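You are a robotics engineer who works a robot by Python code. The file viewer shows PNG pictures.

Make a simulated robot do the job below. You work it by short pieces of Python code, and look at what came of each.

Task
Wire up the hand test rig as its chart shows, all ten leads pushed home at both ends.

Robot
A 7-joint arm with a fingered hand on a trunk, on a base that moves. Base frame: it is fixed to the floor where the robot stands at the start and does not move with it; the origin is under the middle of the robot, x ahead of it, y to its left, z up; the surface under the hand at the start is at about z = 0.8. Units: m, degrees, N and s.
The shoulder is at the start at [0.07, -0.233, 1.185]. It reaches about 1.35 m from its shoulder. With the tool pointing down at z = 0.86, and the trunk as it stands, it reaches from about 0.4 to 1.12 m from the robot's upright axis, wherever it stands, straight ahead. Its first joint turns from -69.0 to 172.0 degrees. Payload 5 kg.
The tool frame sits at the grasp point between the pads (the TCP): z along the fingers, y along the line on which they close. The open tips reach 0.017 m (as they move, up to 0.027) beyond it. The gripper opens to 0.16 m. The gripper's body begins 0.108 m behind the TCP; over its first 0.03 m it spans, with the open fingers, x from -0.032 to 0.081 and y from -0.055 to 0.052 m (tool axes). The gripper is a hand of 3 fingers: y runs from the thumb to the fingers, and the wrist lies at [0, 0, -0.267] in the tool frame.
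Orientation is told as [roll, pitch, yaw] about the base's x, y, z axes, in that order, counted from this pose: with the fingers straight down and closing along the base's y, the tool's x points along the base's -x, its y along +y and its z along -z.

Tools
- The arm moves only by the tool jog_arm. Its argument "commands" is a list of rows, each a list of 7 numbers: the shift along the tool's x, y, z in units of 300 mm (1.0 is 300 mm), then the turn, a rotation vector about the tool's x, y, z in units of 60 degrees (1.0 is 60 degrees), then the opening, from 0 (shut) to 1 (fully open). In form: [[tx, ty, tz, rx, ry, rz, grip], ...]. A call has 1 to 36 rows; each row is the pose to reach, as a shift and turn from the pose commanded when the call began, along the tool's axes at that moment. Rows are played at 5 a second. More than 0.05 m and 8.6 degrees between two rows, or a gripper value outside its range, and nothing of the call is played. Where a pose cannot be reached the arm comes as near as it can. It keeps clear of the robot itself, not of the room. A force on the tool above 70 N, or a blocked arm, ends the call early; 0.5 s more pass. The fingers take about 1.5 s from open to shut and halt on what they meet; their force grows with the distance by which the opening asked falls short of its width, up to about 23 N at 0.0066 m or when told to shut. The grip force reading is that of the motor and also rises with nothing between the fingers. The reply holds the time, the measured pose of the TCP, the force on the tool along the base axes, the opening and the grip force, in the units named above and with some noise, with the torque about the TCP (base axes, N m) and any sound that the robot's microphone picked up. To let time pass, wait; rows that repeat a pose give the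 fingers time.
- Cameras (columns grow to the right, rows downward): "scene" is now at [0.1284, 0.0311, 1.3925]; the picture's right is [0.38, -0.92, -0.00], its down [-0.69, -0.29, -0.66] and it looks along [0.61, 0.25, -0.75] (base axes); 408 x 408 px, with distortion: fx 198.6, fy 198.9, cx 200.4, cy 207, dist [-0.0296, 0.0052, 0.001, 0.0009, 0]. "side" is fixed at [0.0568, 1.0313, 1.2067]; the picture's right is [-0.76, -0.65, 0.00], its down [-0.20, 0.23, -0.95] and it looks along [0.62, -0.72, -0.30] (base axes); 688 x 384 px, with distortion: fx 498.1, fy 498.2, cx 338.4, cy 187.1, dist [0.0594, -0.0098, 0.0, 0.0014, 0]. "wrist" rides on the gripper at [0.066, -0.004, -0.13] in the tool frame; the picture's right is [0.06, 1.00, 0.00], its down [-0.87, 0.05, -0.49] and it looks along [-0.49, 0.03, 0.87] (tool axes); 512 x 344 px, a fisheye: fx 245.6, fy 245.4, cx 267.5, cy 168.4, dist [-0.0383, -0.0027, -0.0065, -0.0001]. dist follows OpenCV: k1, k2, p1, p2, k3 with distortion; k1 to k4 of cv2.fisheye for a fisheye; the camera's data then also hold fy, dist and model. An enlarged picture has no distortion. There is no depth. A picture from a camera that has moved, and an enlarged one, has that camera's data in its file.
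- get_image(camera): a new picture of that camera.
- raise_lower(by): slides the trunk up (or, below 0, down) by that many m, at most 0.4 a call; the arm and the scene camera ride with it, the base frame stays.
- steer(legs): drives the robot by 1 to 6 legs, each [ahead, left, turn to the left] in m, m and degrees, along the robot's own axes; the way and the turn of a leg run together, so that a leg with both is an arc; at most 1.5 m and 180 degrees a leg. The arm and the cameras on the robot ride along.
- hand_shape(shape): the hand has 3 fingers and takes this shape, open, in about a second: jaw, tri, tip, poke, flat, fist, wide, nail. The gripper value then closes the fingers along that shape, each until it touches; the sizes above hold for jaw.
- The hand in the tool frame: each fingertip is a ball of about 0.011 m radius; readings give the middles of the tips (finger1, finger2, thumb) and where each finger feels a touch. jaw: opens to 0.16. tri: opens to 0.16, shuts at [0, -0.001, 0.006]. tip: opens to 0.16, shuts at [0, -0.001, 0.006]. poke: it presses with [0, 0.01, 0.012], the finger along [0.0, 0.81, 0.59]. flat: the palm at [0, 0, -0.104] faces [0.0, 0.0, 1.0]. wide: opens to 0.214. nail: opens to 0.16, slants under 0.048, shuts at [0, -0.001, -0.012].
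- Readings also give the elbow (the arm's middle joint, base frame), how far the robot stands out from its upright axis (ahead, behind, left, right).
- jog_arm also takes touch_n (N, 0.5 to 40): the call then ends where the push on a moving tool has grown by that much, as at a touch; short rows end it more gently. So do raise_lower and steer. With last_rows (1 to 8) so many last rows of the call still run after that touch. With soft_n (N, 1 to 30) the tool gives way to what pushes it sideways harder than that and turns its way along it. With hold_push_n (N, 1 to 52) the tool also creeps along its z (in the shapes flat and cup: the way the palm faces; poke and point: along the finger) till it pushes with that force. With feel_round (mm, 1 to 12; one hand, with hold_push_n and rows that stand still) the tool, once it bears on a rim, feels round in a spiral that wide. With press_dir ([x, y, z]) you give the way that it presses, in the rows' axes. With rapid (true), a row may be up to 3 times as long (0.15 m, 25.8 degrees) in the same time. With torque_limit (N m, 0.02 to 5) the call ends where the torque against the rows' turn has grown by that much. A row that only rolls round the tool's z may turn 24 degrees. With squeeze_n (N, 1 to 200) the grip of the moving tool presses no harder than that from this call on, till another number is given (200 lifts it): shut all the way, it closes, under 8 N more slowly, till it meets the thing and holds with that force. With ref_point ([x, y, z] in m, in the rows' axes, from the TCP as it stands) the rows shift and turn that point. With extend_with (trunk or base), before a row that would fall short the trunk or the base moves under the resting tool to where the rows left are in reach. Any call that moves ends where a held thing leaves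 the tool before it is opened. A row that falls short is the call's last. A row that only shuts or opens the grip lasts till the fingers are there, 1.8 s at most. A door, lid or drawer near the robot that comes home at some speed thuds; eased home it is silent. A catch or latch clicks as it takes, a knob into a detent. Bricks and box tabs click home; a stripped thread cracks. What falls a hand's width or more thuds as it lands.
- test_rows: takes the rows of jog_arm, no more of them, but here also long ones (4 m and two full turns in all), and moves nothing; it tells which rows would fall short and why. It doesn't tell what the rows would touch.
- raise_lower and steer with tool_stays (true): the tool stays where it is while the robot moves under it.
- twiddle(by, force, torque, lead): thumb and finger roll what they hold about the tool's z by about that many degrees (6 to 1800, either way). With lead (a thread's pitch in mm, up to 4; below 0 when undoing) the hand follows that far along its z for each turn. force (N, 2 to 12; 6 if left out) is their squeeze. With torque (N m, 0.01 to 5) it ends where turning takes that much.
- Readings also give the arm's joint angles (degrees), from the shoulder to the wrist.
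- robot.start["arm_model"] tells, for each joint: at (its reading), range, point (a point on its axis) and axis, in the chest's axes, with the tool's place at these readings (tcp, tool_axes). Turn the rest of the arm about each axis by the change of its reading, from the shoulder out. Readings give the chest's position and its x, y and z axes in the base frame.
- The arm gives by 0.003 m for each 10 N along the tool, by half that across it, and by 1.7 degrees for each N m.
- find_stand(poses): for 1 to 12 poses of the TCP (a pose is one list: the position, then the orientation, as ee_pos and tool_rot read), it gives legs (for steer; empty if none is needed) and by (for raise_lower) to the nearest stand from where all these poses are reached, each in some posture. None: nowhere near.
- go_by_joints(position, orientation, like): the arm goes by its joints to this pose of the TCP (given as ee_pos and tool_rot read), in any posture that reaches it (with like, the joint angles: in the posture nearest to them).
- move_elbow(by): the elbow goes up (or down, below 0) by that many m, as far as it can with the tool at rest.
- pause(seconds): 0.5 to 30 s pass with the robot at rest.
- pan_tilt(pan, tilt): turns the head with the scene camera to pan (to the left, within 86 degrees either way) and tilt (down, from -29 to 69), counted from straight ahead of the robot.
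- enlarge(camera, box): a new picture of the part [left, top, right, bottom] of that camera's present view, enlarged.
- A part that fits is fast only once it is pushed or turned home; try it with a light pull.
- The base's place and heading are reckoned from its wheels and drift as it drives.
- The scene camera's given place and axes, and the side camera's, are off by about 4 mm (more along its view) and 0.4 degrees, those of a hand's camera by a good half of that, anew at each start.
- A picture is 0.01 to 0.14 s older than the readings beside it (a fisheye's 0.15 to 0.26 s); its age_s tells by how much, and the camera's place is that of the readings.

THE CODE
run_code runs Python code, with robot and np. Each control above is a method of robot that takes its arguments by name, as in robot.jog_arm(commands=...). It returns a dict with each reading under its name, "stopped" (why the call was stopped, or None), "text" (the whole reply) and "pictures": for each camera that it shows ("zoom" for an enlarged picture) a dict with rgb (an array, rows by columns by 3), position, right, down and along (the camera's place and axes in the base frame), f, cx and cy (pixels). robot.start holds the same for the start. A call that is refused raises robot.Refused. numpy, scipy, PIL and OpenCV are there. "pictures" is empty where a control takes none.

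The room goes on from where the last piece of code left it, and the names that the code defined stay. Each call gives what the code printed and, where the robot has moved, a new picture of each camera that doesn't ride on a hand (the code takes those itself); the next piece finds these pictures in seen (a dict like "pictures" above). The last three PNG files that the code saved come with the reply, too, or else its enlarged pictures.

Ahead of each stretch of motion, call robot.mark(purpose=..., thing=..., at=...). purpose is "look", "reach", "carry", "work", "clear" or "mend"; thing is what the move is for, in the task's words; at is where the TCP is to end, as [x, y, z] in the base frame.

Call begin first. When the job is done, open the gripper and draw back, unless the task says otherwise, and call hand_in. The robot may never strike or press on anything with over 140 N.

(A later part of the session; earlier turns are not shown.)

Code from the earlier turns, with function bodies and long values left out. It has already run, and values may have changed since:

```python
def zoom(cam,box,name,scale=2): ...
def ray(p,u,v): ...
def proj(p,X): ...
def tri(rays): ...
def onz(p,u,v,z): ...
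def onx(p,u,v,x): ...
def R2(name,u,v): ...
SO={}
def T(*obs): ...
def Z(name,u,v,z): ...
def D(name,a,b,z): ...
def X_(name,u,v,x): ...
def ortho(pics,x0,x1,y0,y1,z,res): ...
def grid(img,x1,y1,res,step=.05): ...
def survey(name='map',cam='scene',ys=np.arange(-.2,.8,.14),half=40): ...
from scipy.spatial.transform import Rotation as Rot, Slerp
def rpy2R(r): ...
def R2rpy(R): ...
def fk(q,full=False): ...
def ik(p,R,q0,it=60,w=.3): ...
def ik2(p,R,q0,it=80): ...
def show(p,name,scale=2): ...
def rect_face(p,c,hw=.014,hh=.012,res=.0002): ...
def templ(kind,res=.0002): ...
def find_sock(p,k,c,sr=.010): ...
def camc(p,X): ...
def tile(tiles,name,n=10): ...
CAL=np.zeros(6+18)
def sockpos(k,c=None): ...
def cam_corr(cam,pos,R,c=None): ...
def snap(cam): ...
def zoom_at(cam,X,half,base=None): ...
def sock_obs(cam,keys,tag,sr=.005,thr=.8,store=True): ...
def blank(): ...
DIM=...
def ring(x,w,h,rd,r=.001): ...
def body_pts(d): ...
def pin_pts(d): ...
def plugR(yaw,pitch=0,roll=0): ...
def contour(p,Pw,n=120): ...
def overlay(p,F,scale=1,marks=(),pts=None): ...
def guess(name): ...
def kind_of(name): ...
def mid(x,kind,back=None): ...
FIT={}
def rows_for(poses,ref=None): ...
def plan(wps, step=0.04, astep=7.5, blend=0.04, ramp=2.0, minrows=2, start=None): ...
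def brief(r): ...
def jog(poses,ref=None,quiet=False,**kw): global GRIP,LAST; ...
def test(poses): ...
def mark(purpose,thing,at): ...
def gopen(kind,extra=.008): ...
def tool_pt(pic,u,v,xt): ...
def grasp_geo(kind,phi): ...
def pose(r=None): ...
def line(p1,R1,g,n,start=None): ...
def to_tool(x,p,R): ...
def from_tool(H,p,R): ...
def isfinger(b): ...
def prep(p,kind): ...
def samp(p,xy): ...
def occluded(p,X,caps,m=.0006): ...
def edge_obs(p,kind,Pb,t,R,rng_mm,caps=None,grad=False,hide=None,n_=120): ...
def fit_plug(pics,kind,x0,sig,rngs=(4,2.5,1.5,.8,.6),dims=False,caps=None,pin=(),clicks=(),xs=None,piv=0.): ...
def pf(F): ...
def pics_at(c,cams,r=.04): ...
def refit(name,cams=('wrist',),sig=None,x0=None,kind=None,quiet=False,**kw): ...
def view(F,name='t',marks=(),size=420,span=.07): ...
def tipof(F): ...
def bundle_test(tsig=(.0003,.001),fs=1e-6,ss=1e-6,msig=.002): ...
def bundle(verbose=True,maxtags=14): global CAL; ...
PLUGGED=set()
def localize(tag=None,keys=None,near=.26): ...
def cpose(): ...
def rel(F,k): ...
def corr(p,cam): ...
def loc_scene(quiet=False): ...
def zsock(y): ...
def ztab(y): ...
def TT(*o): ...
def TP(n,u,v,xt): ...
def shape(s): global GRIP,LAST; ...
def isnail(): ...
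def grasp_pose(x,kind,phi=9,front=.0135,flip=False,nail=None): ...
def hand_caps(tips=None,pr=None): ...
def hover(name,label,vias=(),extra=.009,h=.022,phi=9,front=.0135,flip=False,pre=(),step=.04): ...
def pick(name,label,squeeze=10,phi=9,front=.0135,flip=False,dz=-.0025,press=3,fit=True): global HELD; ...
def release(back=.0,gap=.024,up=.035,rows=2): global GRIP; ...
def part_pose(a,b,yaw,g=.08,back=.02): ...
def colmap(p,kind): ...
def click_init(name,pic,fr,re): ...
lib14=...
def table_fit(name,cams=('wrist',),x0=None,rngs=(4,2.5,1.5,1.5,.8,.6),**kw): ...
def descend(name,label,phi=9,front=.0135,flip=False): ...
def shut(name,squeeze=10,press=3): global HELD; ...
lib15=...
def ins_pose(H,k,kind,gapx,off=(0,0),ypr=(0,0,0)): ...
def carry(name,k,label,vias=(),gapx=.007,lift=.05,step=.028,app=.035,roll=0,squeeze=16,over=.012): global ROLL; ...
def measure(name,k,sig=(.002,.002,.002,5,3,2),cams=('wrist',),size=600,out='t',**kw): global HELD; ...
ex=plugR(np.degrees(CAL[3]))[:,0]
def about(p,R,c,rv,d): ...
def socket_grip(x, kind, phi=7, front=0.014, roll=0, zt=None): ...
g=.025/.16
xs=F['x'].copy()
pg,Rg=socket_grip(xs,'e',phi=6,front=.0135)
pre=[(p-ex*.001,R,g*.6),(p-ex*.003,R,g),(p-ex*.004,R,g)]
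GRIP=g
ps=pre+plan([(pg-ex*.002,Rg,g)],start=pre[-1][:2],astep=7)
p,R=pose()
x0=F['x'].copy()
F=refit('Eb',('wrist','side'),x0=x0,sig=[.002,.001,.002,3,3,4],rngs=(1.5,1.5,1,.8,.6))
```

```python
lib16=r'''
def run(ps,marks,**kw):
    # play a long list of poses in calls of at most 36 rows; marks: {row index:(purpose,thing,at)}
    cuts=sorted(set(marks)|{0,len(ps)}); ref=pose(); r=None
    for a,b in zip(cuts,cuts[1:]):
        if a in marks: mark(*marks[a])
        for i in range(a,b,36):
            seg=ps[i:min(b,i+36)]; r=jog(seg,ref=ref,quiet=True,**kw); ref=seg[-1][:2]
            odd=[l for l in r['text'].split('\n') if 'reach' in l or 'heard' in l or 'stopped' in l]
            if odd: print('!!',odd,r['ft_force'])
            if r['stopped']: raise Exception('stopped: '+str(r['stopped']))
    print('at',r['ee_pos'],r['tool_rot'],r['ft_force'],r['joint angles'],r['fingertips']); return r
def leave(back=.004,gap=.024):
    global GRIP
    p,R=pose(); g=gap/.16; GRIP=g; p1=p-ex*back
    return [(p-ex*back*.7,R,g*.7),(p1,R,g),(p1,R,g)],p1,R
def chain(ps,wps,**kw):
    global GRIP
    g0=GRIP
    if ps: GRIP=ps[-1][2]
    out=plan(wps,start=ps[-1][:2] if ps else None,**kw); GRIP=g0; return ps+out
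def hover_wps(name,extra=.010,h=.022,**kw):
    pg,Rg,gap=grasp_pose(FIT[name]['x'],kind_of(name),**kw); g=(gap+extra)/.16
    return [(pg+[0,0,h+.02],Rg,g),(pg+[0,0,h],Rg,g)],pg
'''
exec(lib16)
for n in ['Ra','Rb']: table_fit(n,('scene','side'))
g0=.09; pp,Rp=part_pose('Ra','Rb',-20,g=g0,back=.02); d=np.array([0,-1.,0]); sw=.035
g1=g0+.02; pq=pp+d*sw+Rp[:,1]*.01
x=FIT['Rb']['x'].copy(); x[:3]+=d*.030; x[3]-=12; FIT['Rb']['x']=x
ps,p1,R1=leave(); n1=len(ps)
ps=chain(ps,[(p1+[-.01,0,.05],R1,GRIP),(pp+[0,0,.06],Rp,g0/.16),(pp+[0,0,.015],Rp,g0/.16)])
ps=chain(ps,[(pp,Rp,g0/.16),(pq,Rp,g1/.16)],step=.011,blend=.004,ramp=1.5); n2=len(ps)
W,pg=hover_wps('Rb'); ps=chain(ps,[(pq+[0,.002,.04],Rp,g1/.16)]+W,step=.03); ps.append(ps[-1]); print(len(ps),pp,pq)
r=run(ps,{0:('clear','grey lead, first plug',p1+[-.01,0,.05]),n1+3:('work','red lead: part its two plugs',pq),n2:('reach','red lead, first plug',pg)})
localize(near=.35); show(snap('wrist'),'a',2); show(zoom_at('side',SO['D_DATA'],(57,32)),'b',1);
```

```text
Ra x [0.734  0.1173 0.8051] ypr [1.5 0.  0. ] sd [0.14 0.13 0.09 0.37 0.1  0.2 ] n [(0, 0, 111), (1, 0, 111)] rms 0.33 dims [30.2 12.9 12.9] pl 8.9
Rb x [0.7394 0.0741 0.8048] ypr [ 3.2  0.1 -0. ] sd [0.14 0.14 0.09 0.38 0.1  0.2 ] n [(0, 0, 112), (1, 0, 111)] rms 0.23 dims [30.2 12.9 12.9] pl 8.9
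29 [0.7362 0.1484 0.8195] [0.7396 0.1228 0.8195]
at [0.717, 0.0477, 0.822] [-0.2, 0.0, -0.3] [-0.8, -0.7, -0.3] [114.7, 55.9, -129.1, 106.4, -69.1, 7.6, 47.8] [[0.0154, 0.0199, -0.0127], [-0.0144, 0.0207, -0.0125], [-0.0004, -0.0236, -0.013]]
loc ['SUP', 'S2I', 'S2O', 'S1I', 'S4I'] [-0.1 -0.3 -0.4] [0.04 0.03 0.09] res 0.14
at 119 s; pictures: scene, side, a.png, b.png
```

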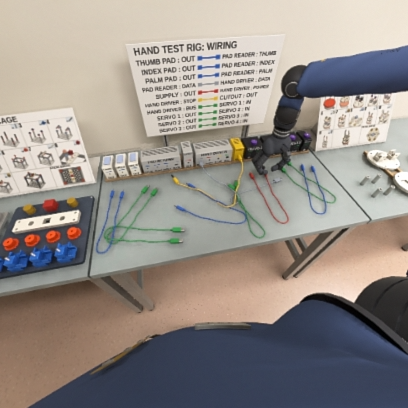

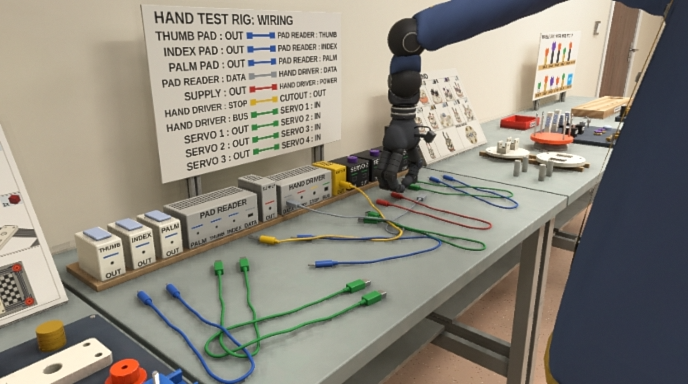

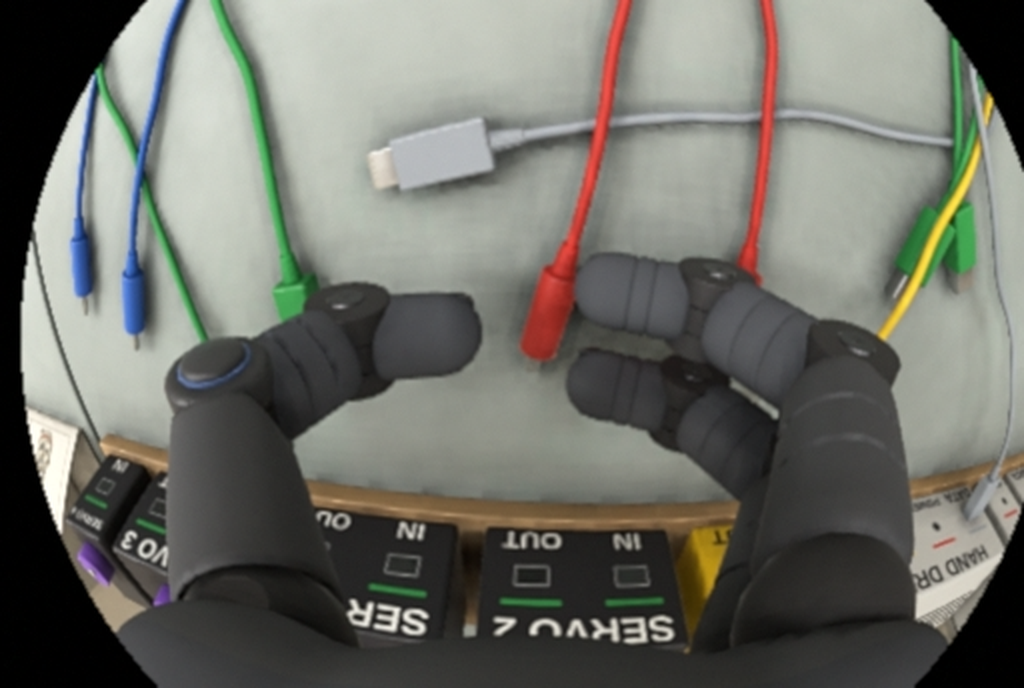

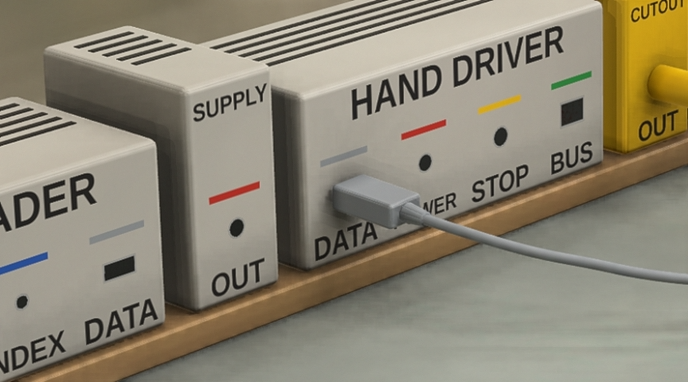

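```python
click_init('Rb','a',(540,352),(558,275)); F=table_fit('Rb',pin=(0,),dims=[.1,.1,1e-4,.1])
x0=descend('Rb','red lead, first plug',phi=8); localize(near=.35)
F=table_fit('Rb',x0=x0,pin=(0,),dims=[.1,.1,1e-4,.1],rngs=(2.5,1.5,1.5,.8,.6)); print('bench by touch',(x0[2]-F['x'][2])*1e3); t1=view(F,None,size=500,span=.06); FD=F
F=shut('Rb'); tile(t1+view(F,None,size=500,span=.06),'t')
```

```text
Rb x [0.7384 0.0481 0.8049] ypr [-12.2  -0.   -0. ] sd [0.13 0.03 0.2  0.13 0.1  0.2 ] n [(0, 0, 76), (0, 1, 29)] rms 0.11 dims [30.4 13.  13. ] pl 8.2
down [-0.4 -0.6 -0.2] [0.5, -0.1, 0.4] [[0.0174, 0.0192, -0.0013], None, None] True
loc ['D_POW', 'S2I', 'S1I', 'S4I'] [1.  0.6 0.4] [ 0.07 -0.05  0.07] res 0.12
Rb x [0.7386 0.049  0.8049] ypr [-11.2  -0.    0. ] sd [0.16 0.03 0.2  0.1  0.1  0.2 ] n [(0, 0, 108), (0, 1, 22)] rms 0.16 dims [30.2 13.1 13.1] pl 7.9
bench by touch -0.3494095787052176
  ee_pos: [0.7122, 0.0536, 0.7996] | tool_rot: [-0.1, -0.2, -3.8] | ft_force: [-0.1, 0.2, 1.7] | mean force: [-0.51, 0.18, 2.47] | torque: [0.02, -0.01, 0.0] | finger_gap: 0.0057 | grasp_force: 9.3 | fingertips: [[0.0146, 0.0126, -0.0124], [-0.0151, 0.0132, -0.013], [-0.0004, -0.0149, -0.014]] | touch: [[0.013, 0.0058, -0.0081], [-0.0137, 0.0046, -0.0088], [-0.0005, -0.0063, -0.011]] | joint angles: [111.7, 56.2, -128.1, 107.0, -67.8, 5.1, 52.1] | joints allow a turn about the tool's z of: [120.0, -220.0]
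Rb x [0.738  0.047  0.8081] ypr [-9.7 -3.4 -0.1] sd [0.32 0.05 0.38 0.17 0.56 1.96] n [(0, 0, 50), (0, 1, 23)] rms 0.37 dims [30.2 12.9 12.9] pl 8.9
in tool [-24.6481  -4.7189  -9.0008] yaw -5.8
at 123 s; pictures: scene, side, t.png
```

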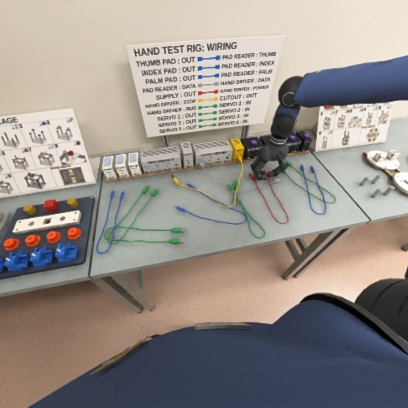

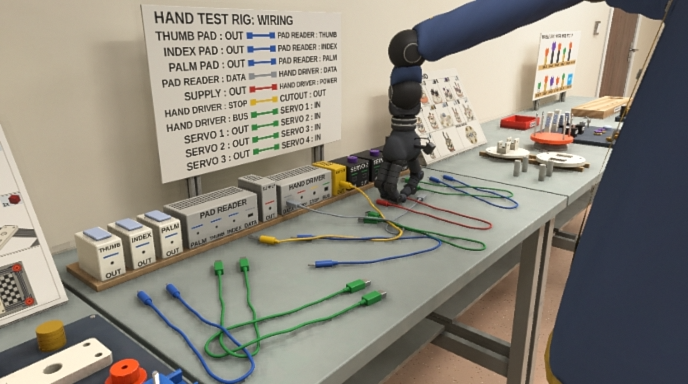

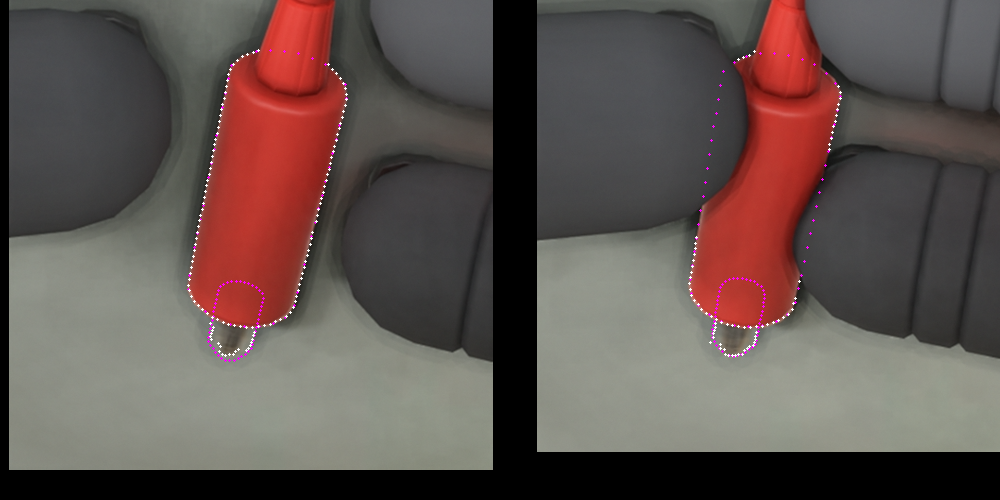

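```python
DIM['r'].update(L=.0302,w=.01305,h=.01305,pl=.0089)
PIN={'y':(0,),'e':(0,),'g':(0,),'b':(0,),'r':()}
exec(lib15.replace("pin=(0,),piv","pin=PIN[kind_of(name)],piv")); exec(lib14.replace("sig=[.003,.003,.003,8,1.5,2],pin=(0,)","sig=[.003,.003,.003,8,1.5,2],pin=PIN[kind_of(name)]"))
p,R=pose(); F=refit('Rb',('wrist',),sig=[.003,.003,.003,8,3,.1]); HELD=to_tool(np.r_[F['x'][:5],0],p,R); print(HELD[0]*1e3)
r=carry('Rb','D_POW','red lead, first plug, to HAND DRIVER POWER',vias=[(.655,.14,.875),(.66,.26,.875)],lift=.055,roll=14,squeeze=14,gapx=.007,over=.015,app=.04)
F=measure('Rb','D_POW',size=600,sig=(.002,.002,.002,5,4,.1),cams=('wrist','scene','side')); show(snap('wrist'),'a',1.5);
```

```text
Rb x [0.7393 0.0468 0.8068] ypr [-10.1  -0.3  -0.1] sd [0.54 0.09 0.5  0.35 1.78 0.1 ] n [(0, 0, 52)] rms 0.24 dims [30.2 13.  13. ] pl 8.9
[-25.9195  -4.7955  -7.6985]
  ee_pos: [0.7809, 0.2906, 0.8315] | tool_rot: [13.9, -1.8, 5.9] | ft_force: [0.0, -0.8, -0.9] | torque: [0.01, -0.02, 0.04] | finger_gap: 0.0046 | grasp_force: 13.9 | fingertips: [[0.0146, 0.0126, -0.0124], [-0.0151, 0.0132, -0.013], [-0.0004, -0.0149, -0.014]] | touch: [[0.0119, 0.0035, -0.0103], [-0.0144, 0.0052, -0.0094], [-0.0015, -0.0062, -0.0112]] | joint angles: [106.7, 42.4, -118.9, 103.0, -57.8, 14.5, 55.4] | joints allow a turn about the tool's z of: [120.0, -230.0]
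loc ['D_POW', 'D_STOP', 'S2I'] [-3.8 -0.3 -0.8] [-0.04  0.1   0.  ] res 0.04
Rb x [0.8057 0.2861 0.8363] ypr [ 0.8 -3.1 14.1] sd [0.31 0.1  0.29 0.47 0.97 0.1 ] n [(0, 0, 45), (1, 0, 24)] rms 0.31 dims [30.2 13.  13. ] pl 8.9
tip-D_POW [-10.62   1.05  -3.05] mm, ypr [ 0.6 -3.1 14.1] in tool [-25.8581  -4.6319  -6.5086]
at 127 s; pictures: scene, side, t.png, a.png
```

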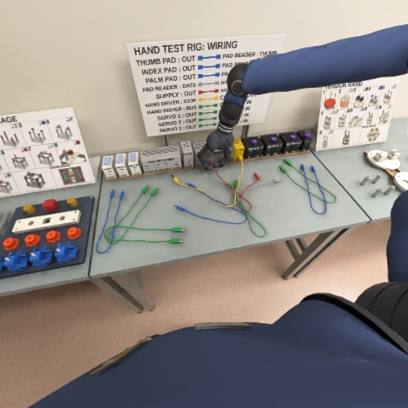

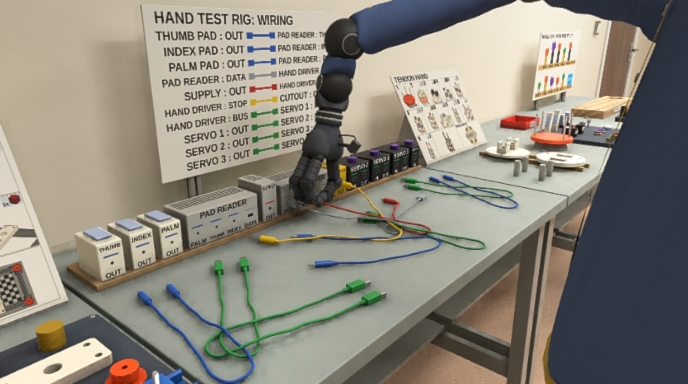

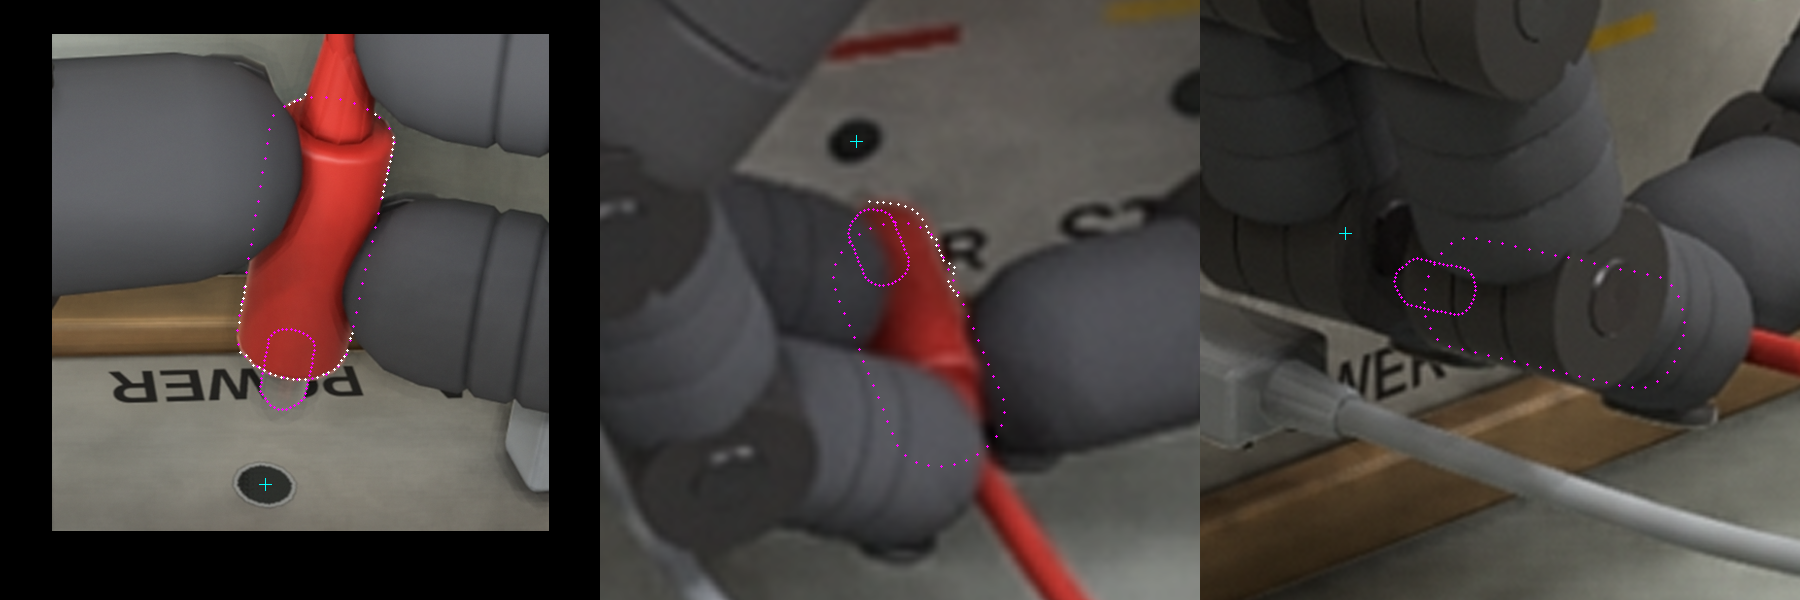

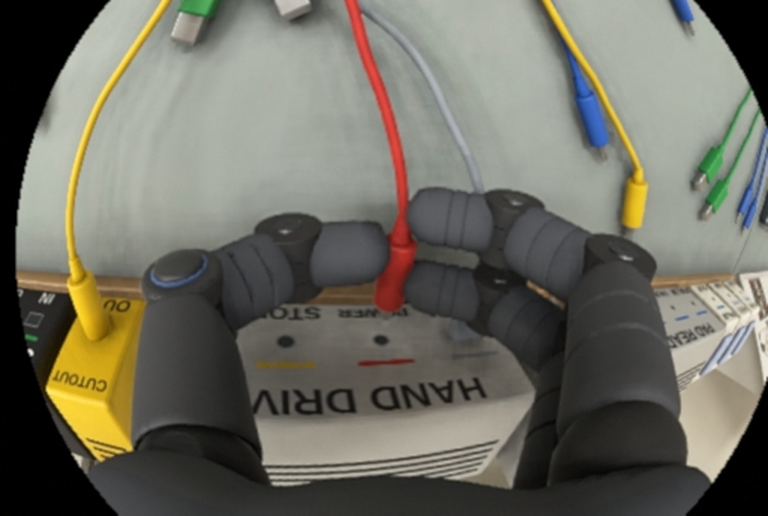

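```python
LAST=robot.pause(seconds=.5); loc_scene()
F=measure('Rb','D_POW',size=600,sig=(.002,.002,.002,5,4,.1),out=None); F=measure('Rb','D_POW',size=600,sig=(.002,.002,.002,5,4,.1),cams=('wrist','scene'))
```

```text
scene loc 16 [-0.1 -0.2  0.1] [ 0.01 -0.    0.  ] res 0.23
loc ['R_TH', 'D_POW', 'D_STOP', 'S2I'] [-0.4 -0.7 -0. ] [-0.02  0.02  0.06] res 0.07
Rb x [0.8084 0.2866 0.8368] ypr [ 0.6 -2.  14.2] sd [0.6  0.18 0.55 0.73 1.58 0.1 ] n [(0, 0, 43)] rms 0.16 dims [30.2 13.  13. ] pl 8.9
tip-D_POW [-7.91  1.47 -2.37] mm, ypr [ 0.3 -2.  14.2] in tool [-26.1053  -4.5976  -6.3318]
loc ['R_TH', 'D_POW', 'D_STOP', 'S2I'] [-0.4 -0.7 -0. ] [-0.02  0.02  0.06] res 0.07
Rb x [0.8084 0.2866 0.8368] ypr [ 0.6 -2.1 14.2] sd [0.27 0.09 0.25 0.43 0.92 0.1 ] n [(0, 0, 43), (1, 0, 27)] rms 0.17 dims [30.2 13.  13. ] pl 8.9
tip-D_POW [-7.93  1.47 -2.36] mm, ypr [ 0.4 -2.1 14.2] in tool [-26.0799  -4.5945  -6.3553]
at 127 s; pictures: scene, side, t.png
```

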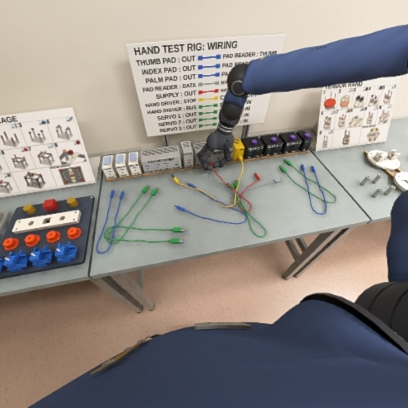

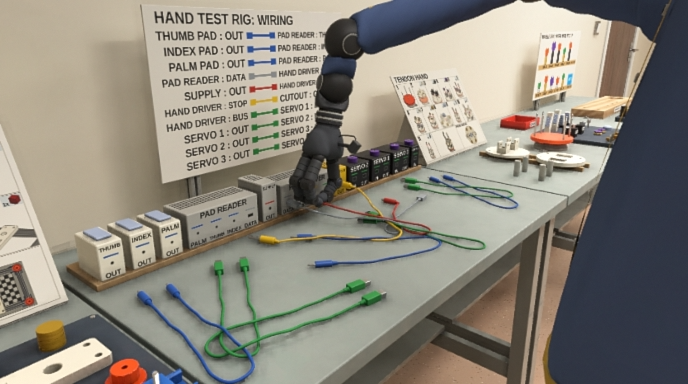

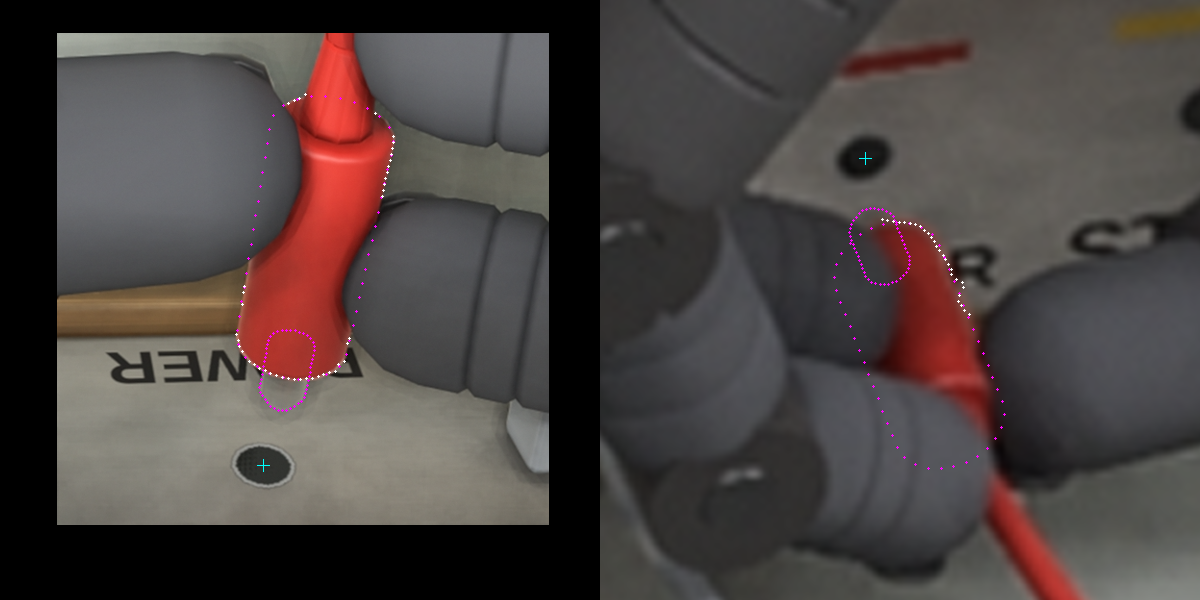

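```python
lib17=r'''
def held_roll():
    p,R=pose(); return from_tool(HELD,p,R)[5]
def ease_in(name,k,label,roll=None,touch=5,off=(0,0),extra=.002,fine=.001):
    kind=kind_of(name); pl=DIM[kind]['pl']; roll=(held_roll() if DIM[kind]['rd'] else 0) if roll is None else roll
    P=lambda g:(*ins_pose(HELD,k,kind,-g,off=off,ypr=(0,0,roll)),0)
    mark('work',label,P(pl)[0]); p,R=pose(); g0=(from_tool(HELD,p,R)[:3]-SO[k])@ex+pl
    gs=[-.0015,0,fine,2*fine,3*fine+.0005]; 
    while gs[-1]<pl+extra: gs.append(min(gs[-1]+(.002 if pl<.02 else .004),pl+extra+1e-6))
    ps=(line(*P(-.003)[:2],0,2) if g0<-.0035 else [])+[P(g) for g in gs if g>g0]
    r=jog(ps,touch_n=touch); p,R=pose(); d=(from_tool(HELD,p,R)[:3]-SO[k])@ex+pl; print('depth by pose %.1f of %.1f'%(d*1e3,pl*1e3)); return r,d
def press_home(name,k,d,touch=22,over=.0045,**kw):
    kind=kind_of(name); pl=DIM[kind]['pl']; p,R=pose(); tot=pl-d+over; n=max(3,int(np.ceil(tot/.002)))
    r=jog([(p+ex*tot*(i+1)/n,R,0) for i in range(n)]+[(p+ex*tot,R,0)],touch_n=touch,**kw)
    ok='snap' in r['text']
    if ok: PLUGGED.add(k)
    return ok
def seat_check(name,k,d,cams=('wrist',),out='t',size=500):
    kind=kind_of(name); localize(near=.3); p,R=pose(); x0=from_tool(HELD,p,R); x0[:3]=SO[k]-ex*(DIM[kind]['pl']-d)
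    F=refit(name,cams,x0=x0,sig=[.003,.001,.0007,3,3,.1 if DIM[kind]['rd'] else 3],rngs=(2.5,2,1.5,1,.8,.6)); print(rel(F,k),'in tool',to_tool(F['x'],p,R)[0]*1e3); view(F,out,size=size,marks=[SO[k]]); return F
'''
exec(lib17)
r,d=ease_in('Rb','D_POW','red lead, first plug, into HAND DRIVER POWER'); F=seat_check('Rb','D_POW',d,('wrist','scene'),size=600)
```

```text
ee_pos: [0.7938, 0.2891, 0.8322] | tool_rot: [14.0, -3.9, 5.5] | ft_force: [-0.5, 0.6, 0.9] | torque: [-0.02, -0.01, 0.04] | finger_gap: 0.0041 | grasp_force: 14.3 | fingertips: [[0.0149, 0.0109, -0.0126], [-0.0144, 0.0129, -0.0113], [-0.0001, -0.0143, -0.0145]] | touch: [[0.0138, 0.0029, -0.0079], [-0.0149, 0.0056, -0.0087], [-0.0017, -0.0061, -0.0104]] | joint angles: [107.1, 42.6, -119.6, 102.8, -56.3, 13.0, 55.3] | joints allow a turn about the tool's z of: [120.0, -230.0] | stopped in row 10: the force on the tool changed by as much as was asked; the commanded pose now lies on the row's line, as far along as the tool got
depth by pose 3.2 of 8.9
loc ['R_TH', 'S2I'] [ 0.9  0.1 -0.7] [-0.08 -0.01  0.04] res 0.03
Rb x [0.8204 0.2852 0.8385] ypr [ 1.5  2.9 14.4] sd [0.27 0.08 0.22 0.52 1.15 0.1 ] n [(0, 0, 44), (1, 0, 25)] rms 0.17 dims [30.2 13.  13. ] pl 8.9
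tip-D_POW [4.   0.21 0.14] mm, ypr [ 1.3  2.9 14.4] in tool [-26.0991  -3.5525  -6.4642]
at 130 s; pictures: scene, side, t.png
```

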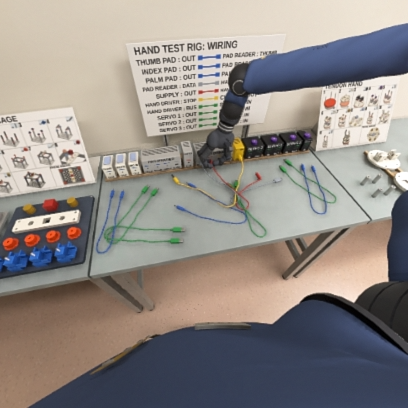

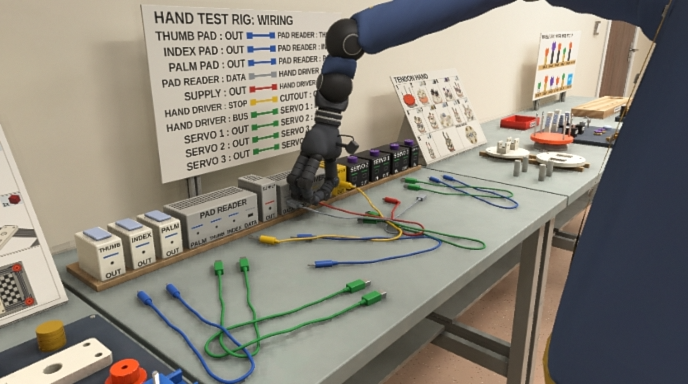

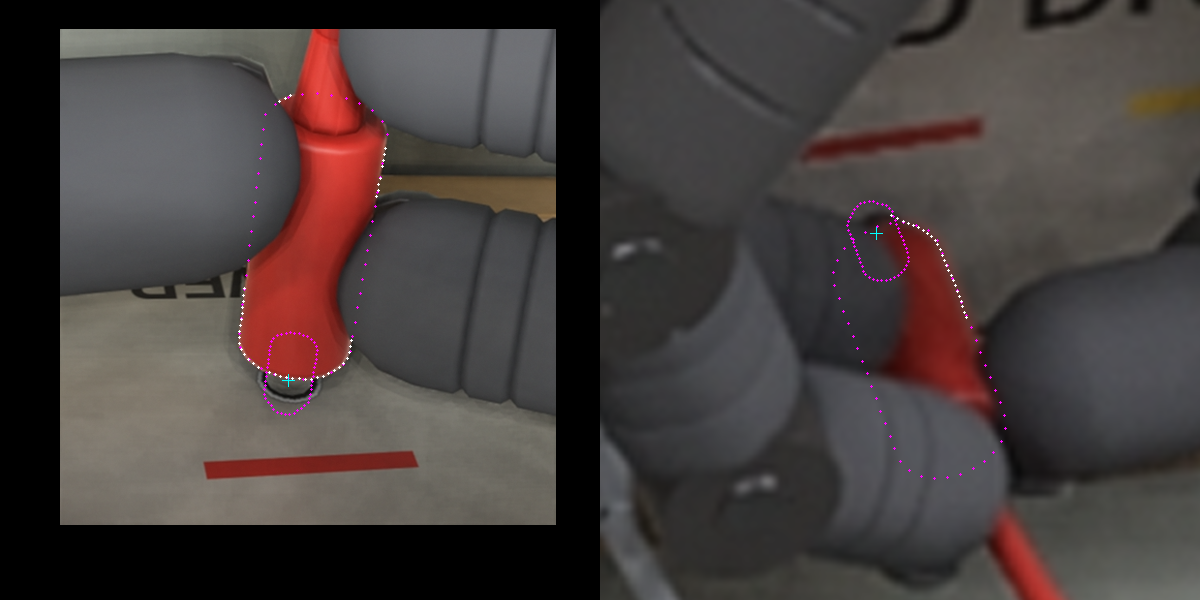

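```python
ok=press_home('Rb','D_POW',.004); F=seat_check('Rb','D_POW',.0085,('wrist','scene')); loc_scene(); MAP=survey(ys=np.arange(-.15,.8,.14))
```

```text
ee_pos: [0.7997, 0.2886, 0.8319] | tool_rot: [13.9, -3.8, 5.4] | ft_force: [-13.0, -0.4, 0.5] | torque: [0.02, -0.13, 0.0] | finger_gap: 0.0033 | grasp_force: 13.7 | fingertips: [[0.0149, 0.0109, -0.0126], [-0.0154, 0.0124, -0.0119], [0.0006, -0.0142, -0.0126]] | touch: [[0.0122, 0.0026, -0.0039], [-0.0136, 0.006, -0.008], [-0.0029, -0.0058, -0.0058]] | joint angles: [106.8, 42.1, -119.4, 101.6, -56.4, 13.6, 54.8] | joints allow a turn about the tool's z of: [120.0, -230.0]
loc ['R_TH'] [-0.5 -0.  -0.4] [-0.04  0.03  0.04] res 0.02
Rb x [0.8215 0.2856 0.8389] ypr [ 1.8  5.4 14.2] sd [0.27 0.09 0.23 0.62 1.53 0.1 ] n [(0, 0, 40), (1, 0, 18)] rms 0.20 dims [30.2 13.  13. ] pl 8.9
tip-D_POW [5.09 0.61 0.89] mm, ypr [ 1.5  5.4 14.2] in tool [-22.2571  -3.0305  -6.4036]
scene loc 15 [-0.2 -0.2  0.2] [ 0.01 -0.    0.01] res 0.22
at 131 s; pictures: scene, side, t.png, map.png
```

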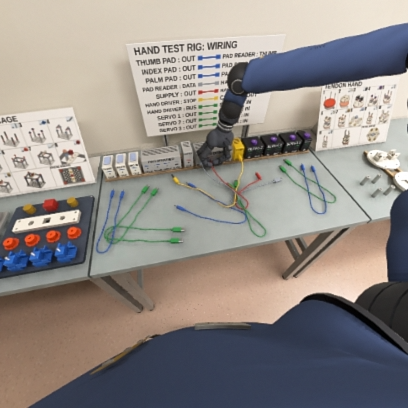

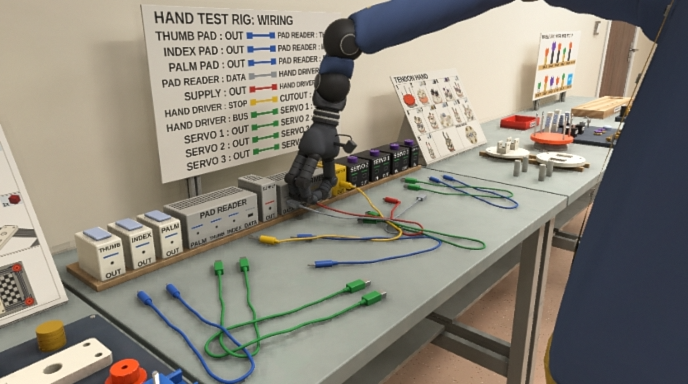

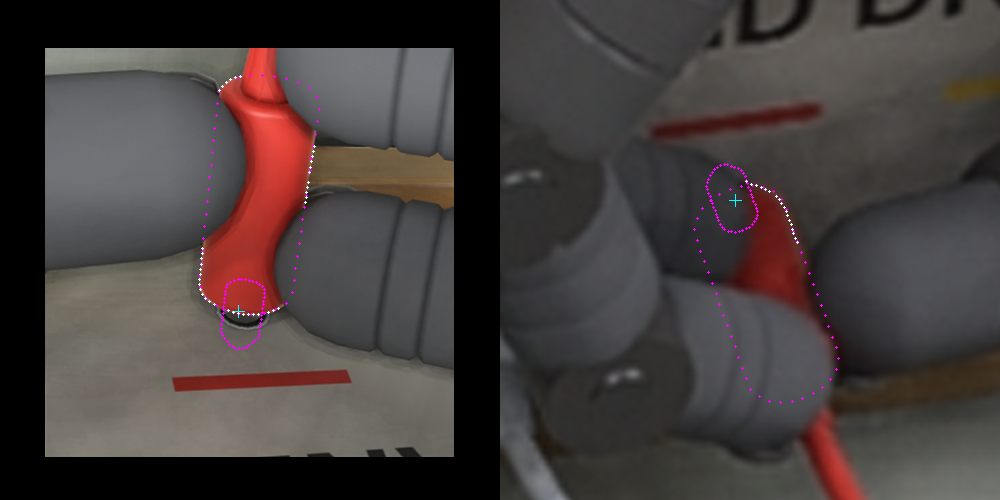

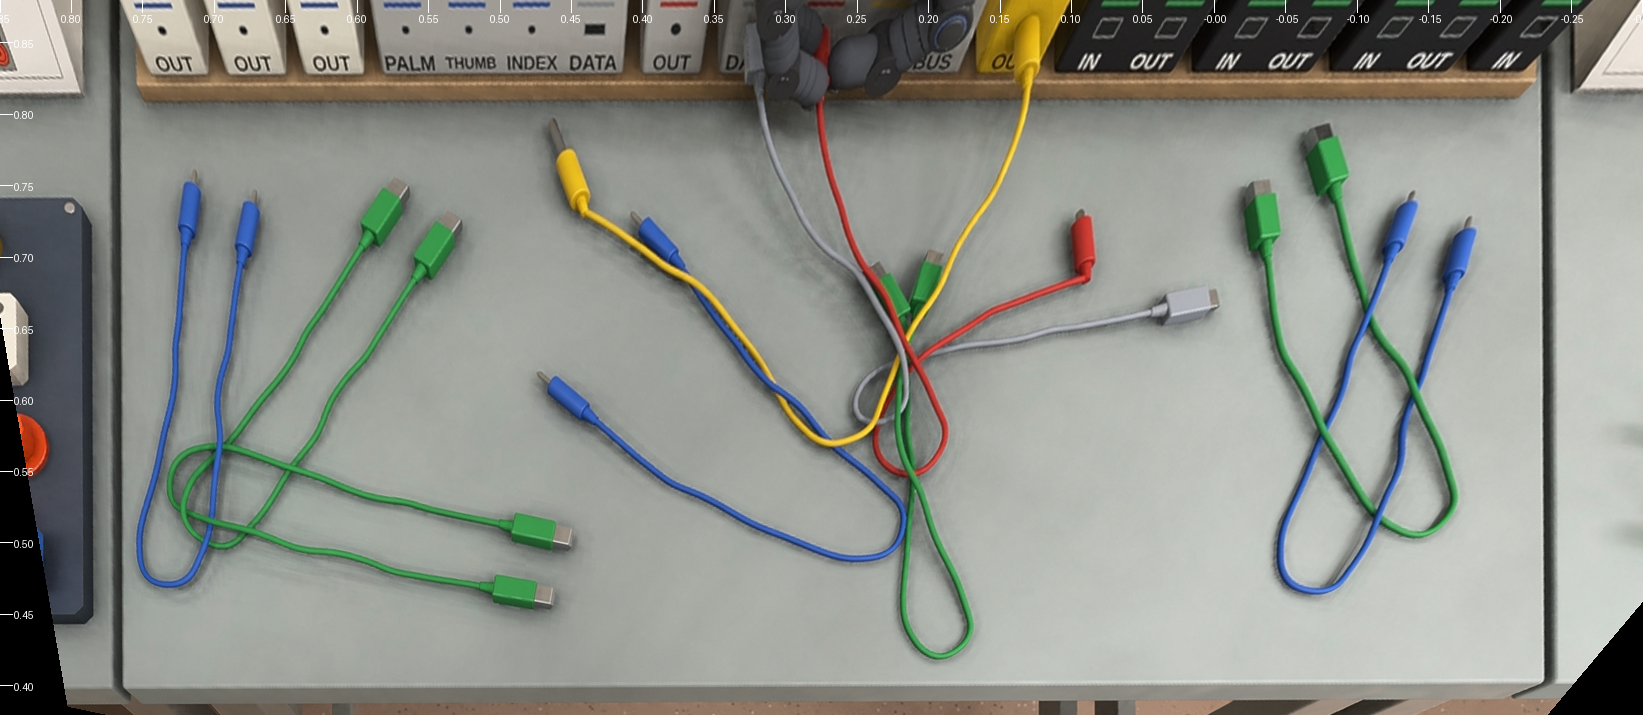

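```python
lib18=r'''
def regrip(name,k,roll,phi=7,front=.0135,squeeze=23,gap=.019,zt=None,label=None):
    global GRIP,HELD
    kind=kind_of(name); p,R=pose(); xs=FIT[name]['x'].copy(); d=(xs[:3]-SO[k])@ex; xs[:3]=SO[k]+ex*d; xs[3:]=[np.degrees(CAL[3]),0,0]
    pg,Rg=socket_grip(xs,kind,phi=phi,front=front,roll=roll,zt=zt); pg[2]-=.0007; g=gap/.16
    mark('mend',label or name,pg)
    pre=[(p-ex*.003,R,g*.7),(p-ex*.004,R,g)]; GRIP=g
    ps=pre+plan([(pg,Rg,g)],start=pre[-1][:2],step=.004,astep=5,ramp=1)+[(pg,Rg,0)]*3
    r=jog(ps,squeeze_n=squeeze); p,R=pose(); HELD=to_tool(xs,p,R); return d+DIM[kind]['pl']
'''
exec(lib18)
d=regrip('Rb','D_POW',22,zt=-.0115,label='red lead, first plug'); F=seat_check('Rb','D_POW',d,('wrist','scene'))
```

```text
ee_pos: [0.7997, 0.2895, 0.8274] | tool_rot: [21.7, -2.9, 6.7] | ft_force: [-0.5, 0.0, 0.4] | mean force: [-0.43, 0.12, 0.34] | torque: [0.04, -0.03, -0.02] | finger_gap: 0.0065 | grasp_force: 22.7 | fingertips: [[0.0155, 0.0134, -0.0129], [-0.0152, 0.0139, -0.0117], [0.0003, -0.0141, -0.0138]] | touch: [[0.015, 0.006, -0.0106], [-0.015, 0.0057, -0.0118], [-0.0021, -0.0063, -0.0119]] | joint angles: [104.4, 45.2, -117.7, 100.0, -52.6, 18.8, 50.7] | joints allow a turn about the tool's z of: [130.0, -230.0]
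no sockets seen
Rb x [0.8205 0.2853 0.8388] ypr [2.8 3.2 0. ] sd [0.22 0.1  0.19 0.71 1.17 0.1 ] n [(0, 0, 45), (1, 0, 26)] rms 0.15 dims [30.2 13.  13. ] pl 8.9
tip-D_POW [4.15 0.45 0.51] mm, ypr [2.5 3.2 0. ] in tool [-21.6635  -2.3252 -12.1931]
at 134 s; pictures: scene, side, t.png
```

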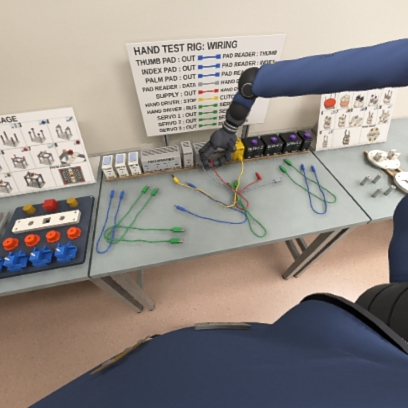

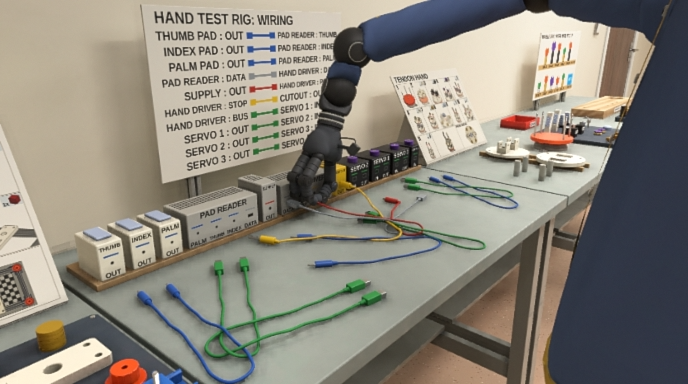

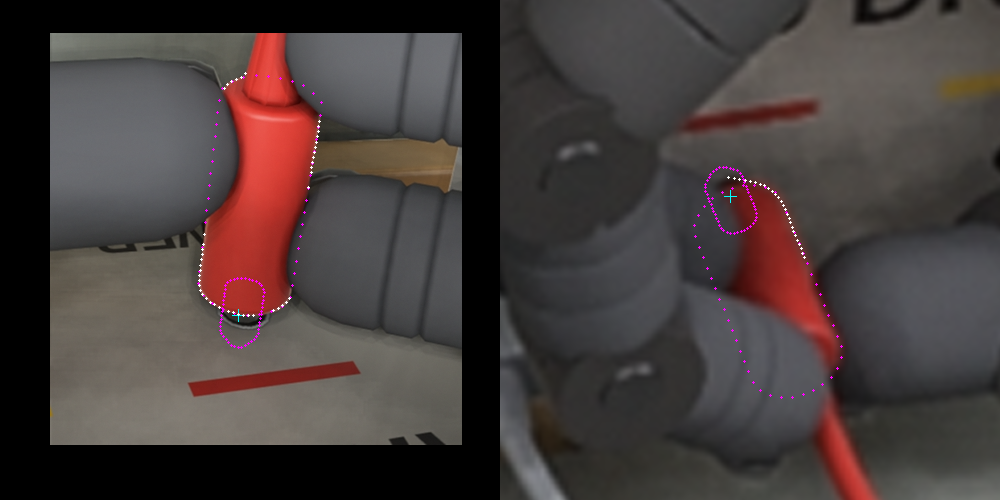

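```python
p,R=pose(); g=.015/.16; p1=p-ex*.0052
r=jog([(p,R,g),(p-ex*.003,R,g),(p1,R,g),(p1,R,0),(p1,R,0),(p1,R,0)],squeeze_n=23); p,R=pose(); print(to_tool(F['x'],p,R)[0]*1e3)
mark('work','red lead, first plug, into HAND DRIVER POWER',p+ex*.005)
ok=press_home('Rb','D_POW',.0045,touch=26,over=.006); F=seat_check('Rb','D_POW',.0085,('wrist','scene'))
```

```text
ee_pos: [0.7948, 0.2901, 0.8282] | tool_rot: [21.6, -2.9, 6.7] | ft_force: [-1.5, 0.0, -0.6] | mean force: [-0.41, 0.3, 0.4] | torque: [0.0, 0.01, 0.03] | finger_gap: 0.0068 | grasp_force: 16.6 | fingertips: [[0.0155, 0.0123, -0.0124], [-0.0152, 0.0139, -0.0117], [0.0003, -0.0147, -0.0148]] | touch: [[0.012, 0.004, -0.0122], [-0.0145, 0.007, -0.0133], [-0.0016, -0.0051, -0.0129]] | joint angles: [104.4, 45.6, -117.7, 100.8, -52.6, 18.4, 50.9] | joints allow a turn about the tool's z of: [130.0, -230.0]
[-26.0799  -1.7934 -13.5073]
  ee_pos: [0.7996, 0.2891, 0.8266] | tool_rot: [21.6, -2.9, 6.7] | ft_force: [-16.4, 2.3, 0.9] | torque: [0.01, -0.19, -0.06] | finger_gap: 0.006 | grasp_force: 22.7 | fingertips: [[0.0155, 0.0123, -0.0124], [-0.0152, 0.0139, -0.0117], [0.0003, -0.0145, -0.0136]] | touch: [[0.0129, 0.0052, -0.0113], [-0.0153, 0.0065, -0.0121], [-0.0006, -0.0061, -0.0132]] | joint angles: [104.1, 45.2, -117.5, 99.8, -52.7, 18.7, 50.4] | joints allow a turn about the tool's z of: [130.0, -230.0] | heard: snap
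no sockets seen
Rb x [0.8283 0.2846 0.8388] ypr [ 0.4  6.5 -0.2] sd [0.18 0.1  0.19 0.5  0.9  0.1 ] n [(0, 0, 60), (1, 0, 37)] rms 0.50 dims [30.2 13.1 13.1] pl 8.9
tip-D_POW [11.87 -0.65  1.02] mm, ypr [ 0.2  6.5 -0.2] in tool [-27.6902  -2.6311 -11.2846]
at 138 s; pictures: scene, side, t.png
```

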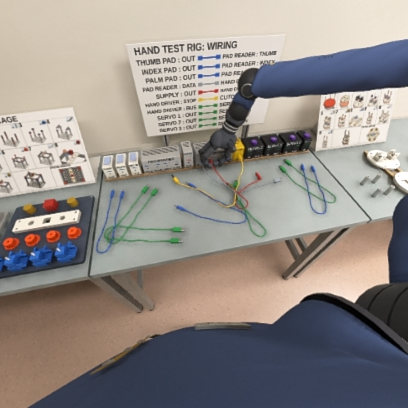

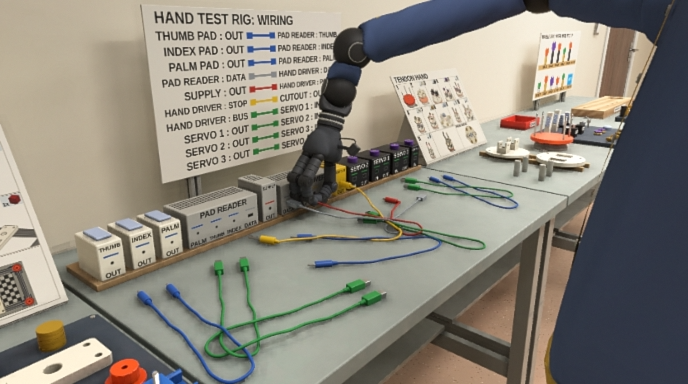

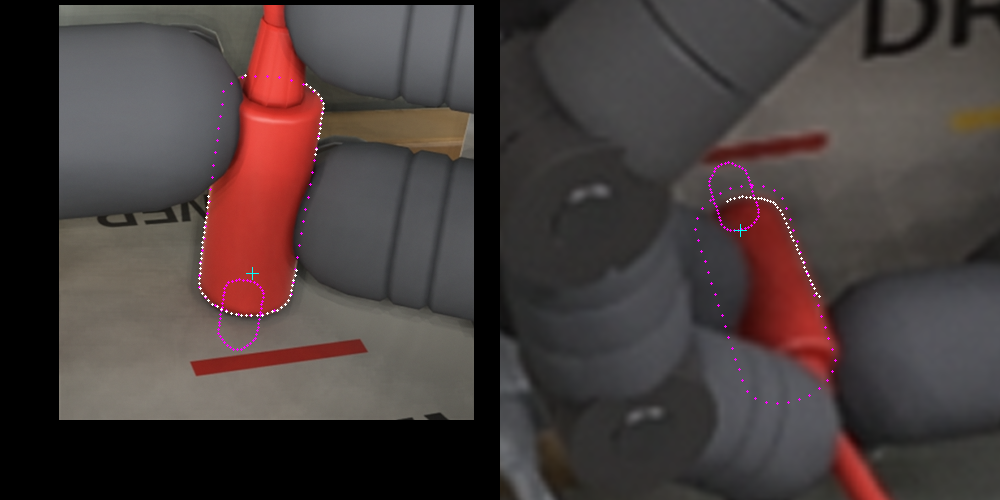

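```python
lib19=r'''
def cmd_pose():
    p,R=pose(); f=np.array(LAST.get('mean force') or LAST['ft_force']); f=np.where(np.abs(f)>2,f,0)
    return p-f*[.00026,.0002,.0003],R
def rows_for(poses,ref=None):
    p0,Ra=cmd_pose() if ref is None else ref
    return [[*map(float,Ra.T@(p-p0)/.3),*map(float,np.degrees(Rot.from_matrix(Ra.T@R).as_rotvec())/60),float(np.clip(g,0,1))] for p,R,g in poses]
def leave(back=.001,gap=.022):
    global GRIP
    p,R=pose(); g=gap/.16; GRIP=g; p1=p-ex*back
    return [(p,R,g*.7),(p1,R,g),(p1,R,g)],p1,R
'''
exec(lib19); exec(lib16.replace("ref=pose(); r=None","ref=cmd_pose(); r=None")); exec(lib19)
exec(lib15.replace("pin=(0,),piv","pin=PIN[kind_of(name)],piv").replace("ps.append(ps[-1]); assert","ps+=[ps[-1]]*2; assert"))
F=table_fit('Ya',('scene','side'),rngs=(8,6,4,2.5,1.5,.8,.6))
ps,p1,R1=leave(); up=p1-R1[:,2]*.03+[-.005,0,0]
W,pg=hover_wps('Ya'); ps=chain(ps,[(up,R1,GRIP),(np.array([.755,.37,.885]),Slerp([0,1],Rot.from_matrix([R1,W[0][1]]))(.6).as_matrix(),W[0][2])]+W,step=.035); ps+=[ps[-1]]
r=run(ps,{0:('clear','red lead, first plug',up),6:('reach','yellow lead, second plug',pg)}); localize(near=.35)
F=table_fit('Ya'); show(snap('wrist'),'a',1.5); show(zoom_at('side',SO['D_POW'],(57,32)),'b',1);
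```

```text
Ya x [0.7717 0.4538 0.8065] ypr [19.2 -0.  -0. ] sd [0.13 0.11 0.08 0.37 0.1  0.2 ] n [(0, 0, 110), (1, 0, 111)] rms 0.26 dims [30.5 15.  15. ] pl 28.9
at [0.7478, 0.4469, 0.8207] [0.2, 0.0, 28.2] [0.2, 0.5, -1.3] [108.2, 21.2, -120.1, 103.6, -63.5, 10.9, 52.6] [[0.0143, 0.022, -0.0122], [-0.0147, 0.0211, -0.0116], [-0.0006, -0.0231, -0.0125]]
loc ['R_PA', 'R_TH', 'R_IX', 'R_DATA', 'D_STOP'] [-1.3  2.8  3.5] [-0.06 -0.03  0.11] res 0.07
Ya x [0.7716 0.4541 0.8064] ypr [20.  0. -0.] sd [0.09 0.06 0.15 0.13 0.1  0.2 ] n [(0, 0, 107)] rms 0.12 dims [30.5 15.  15. ] pl 28.9
at 141 s; pictures: scene, side, a.png, b.png
```

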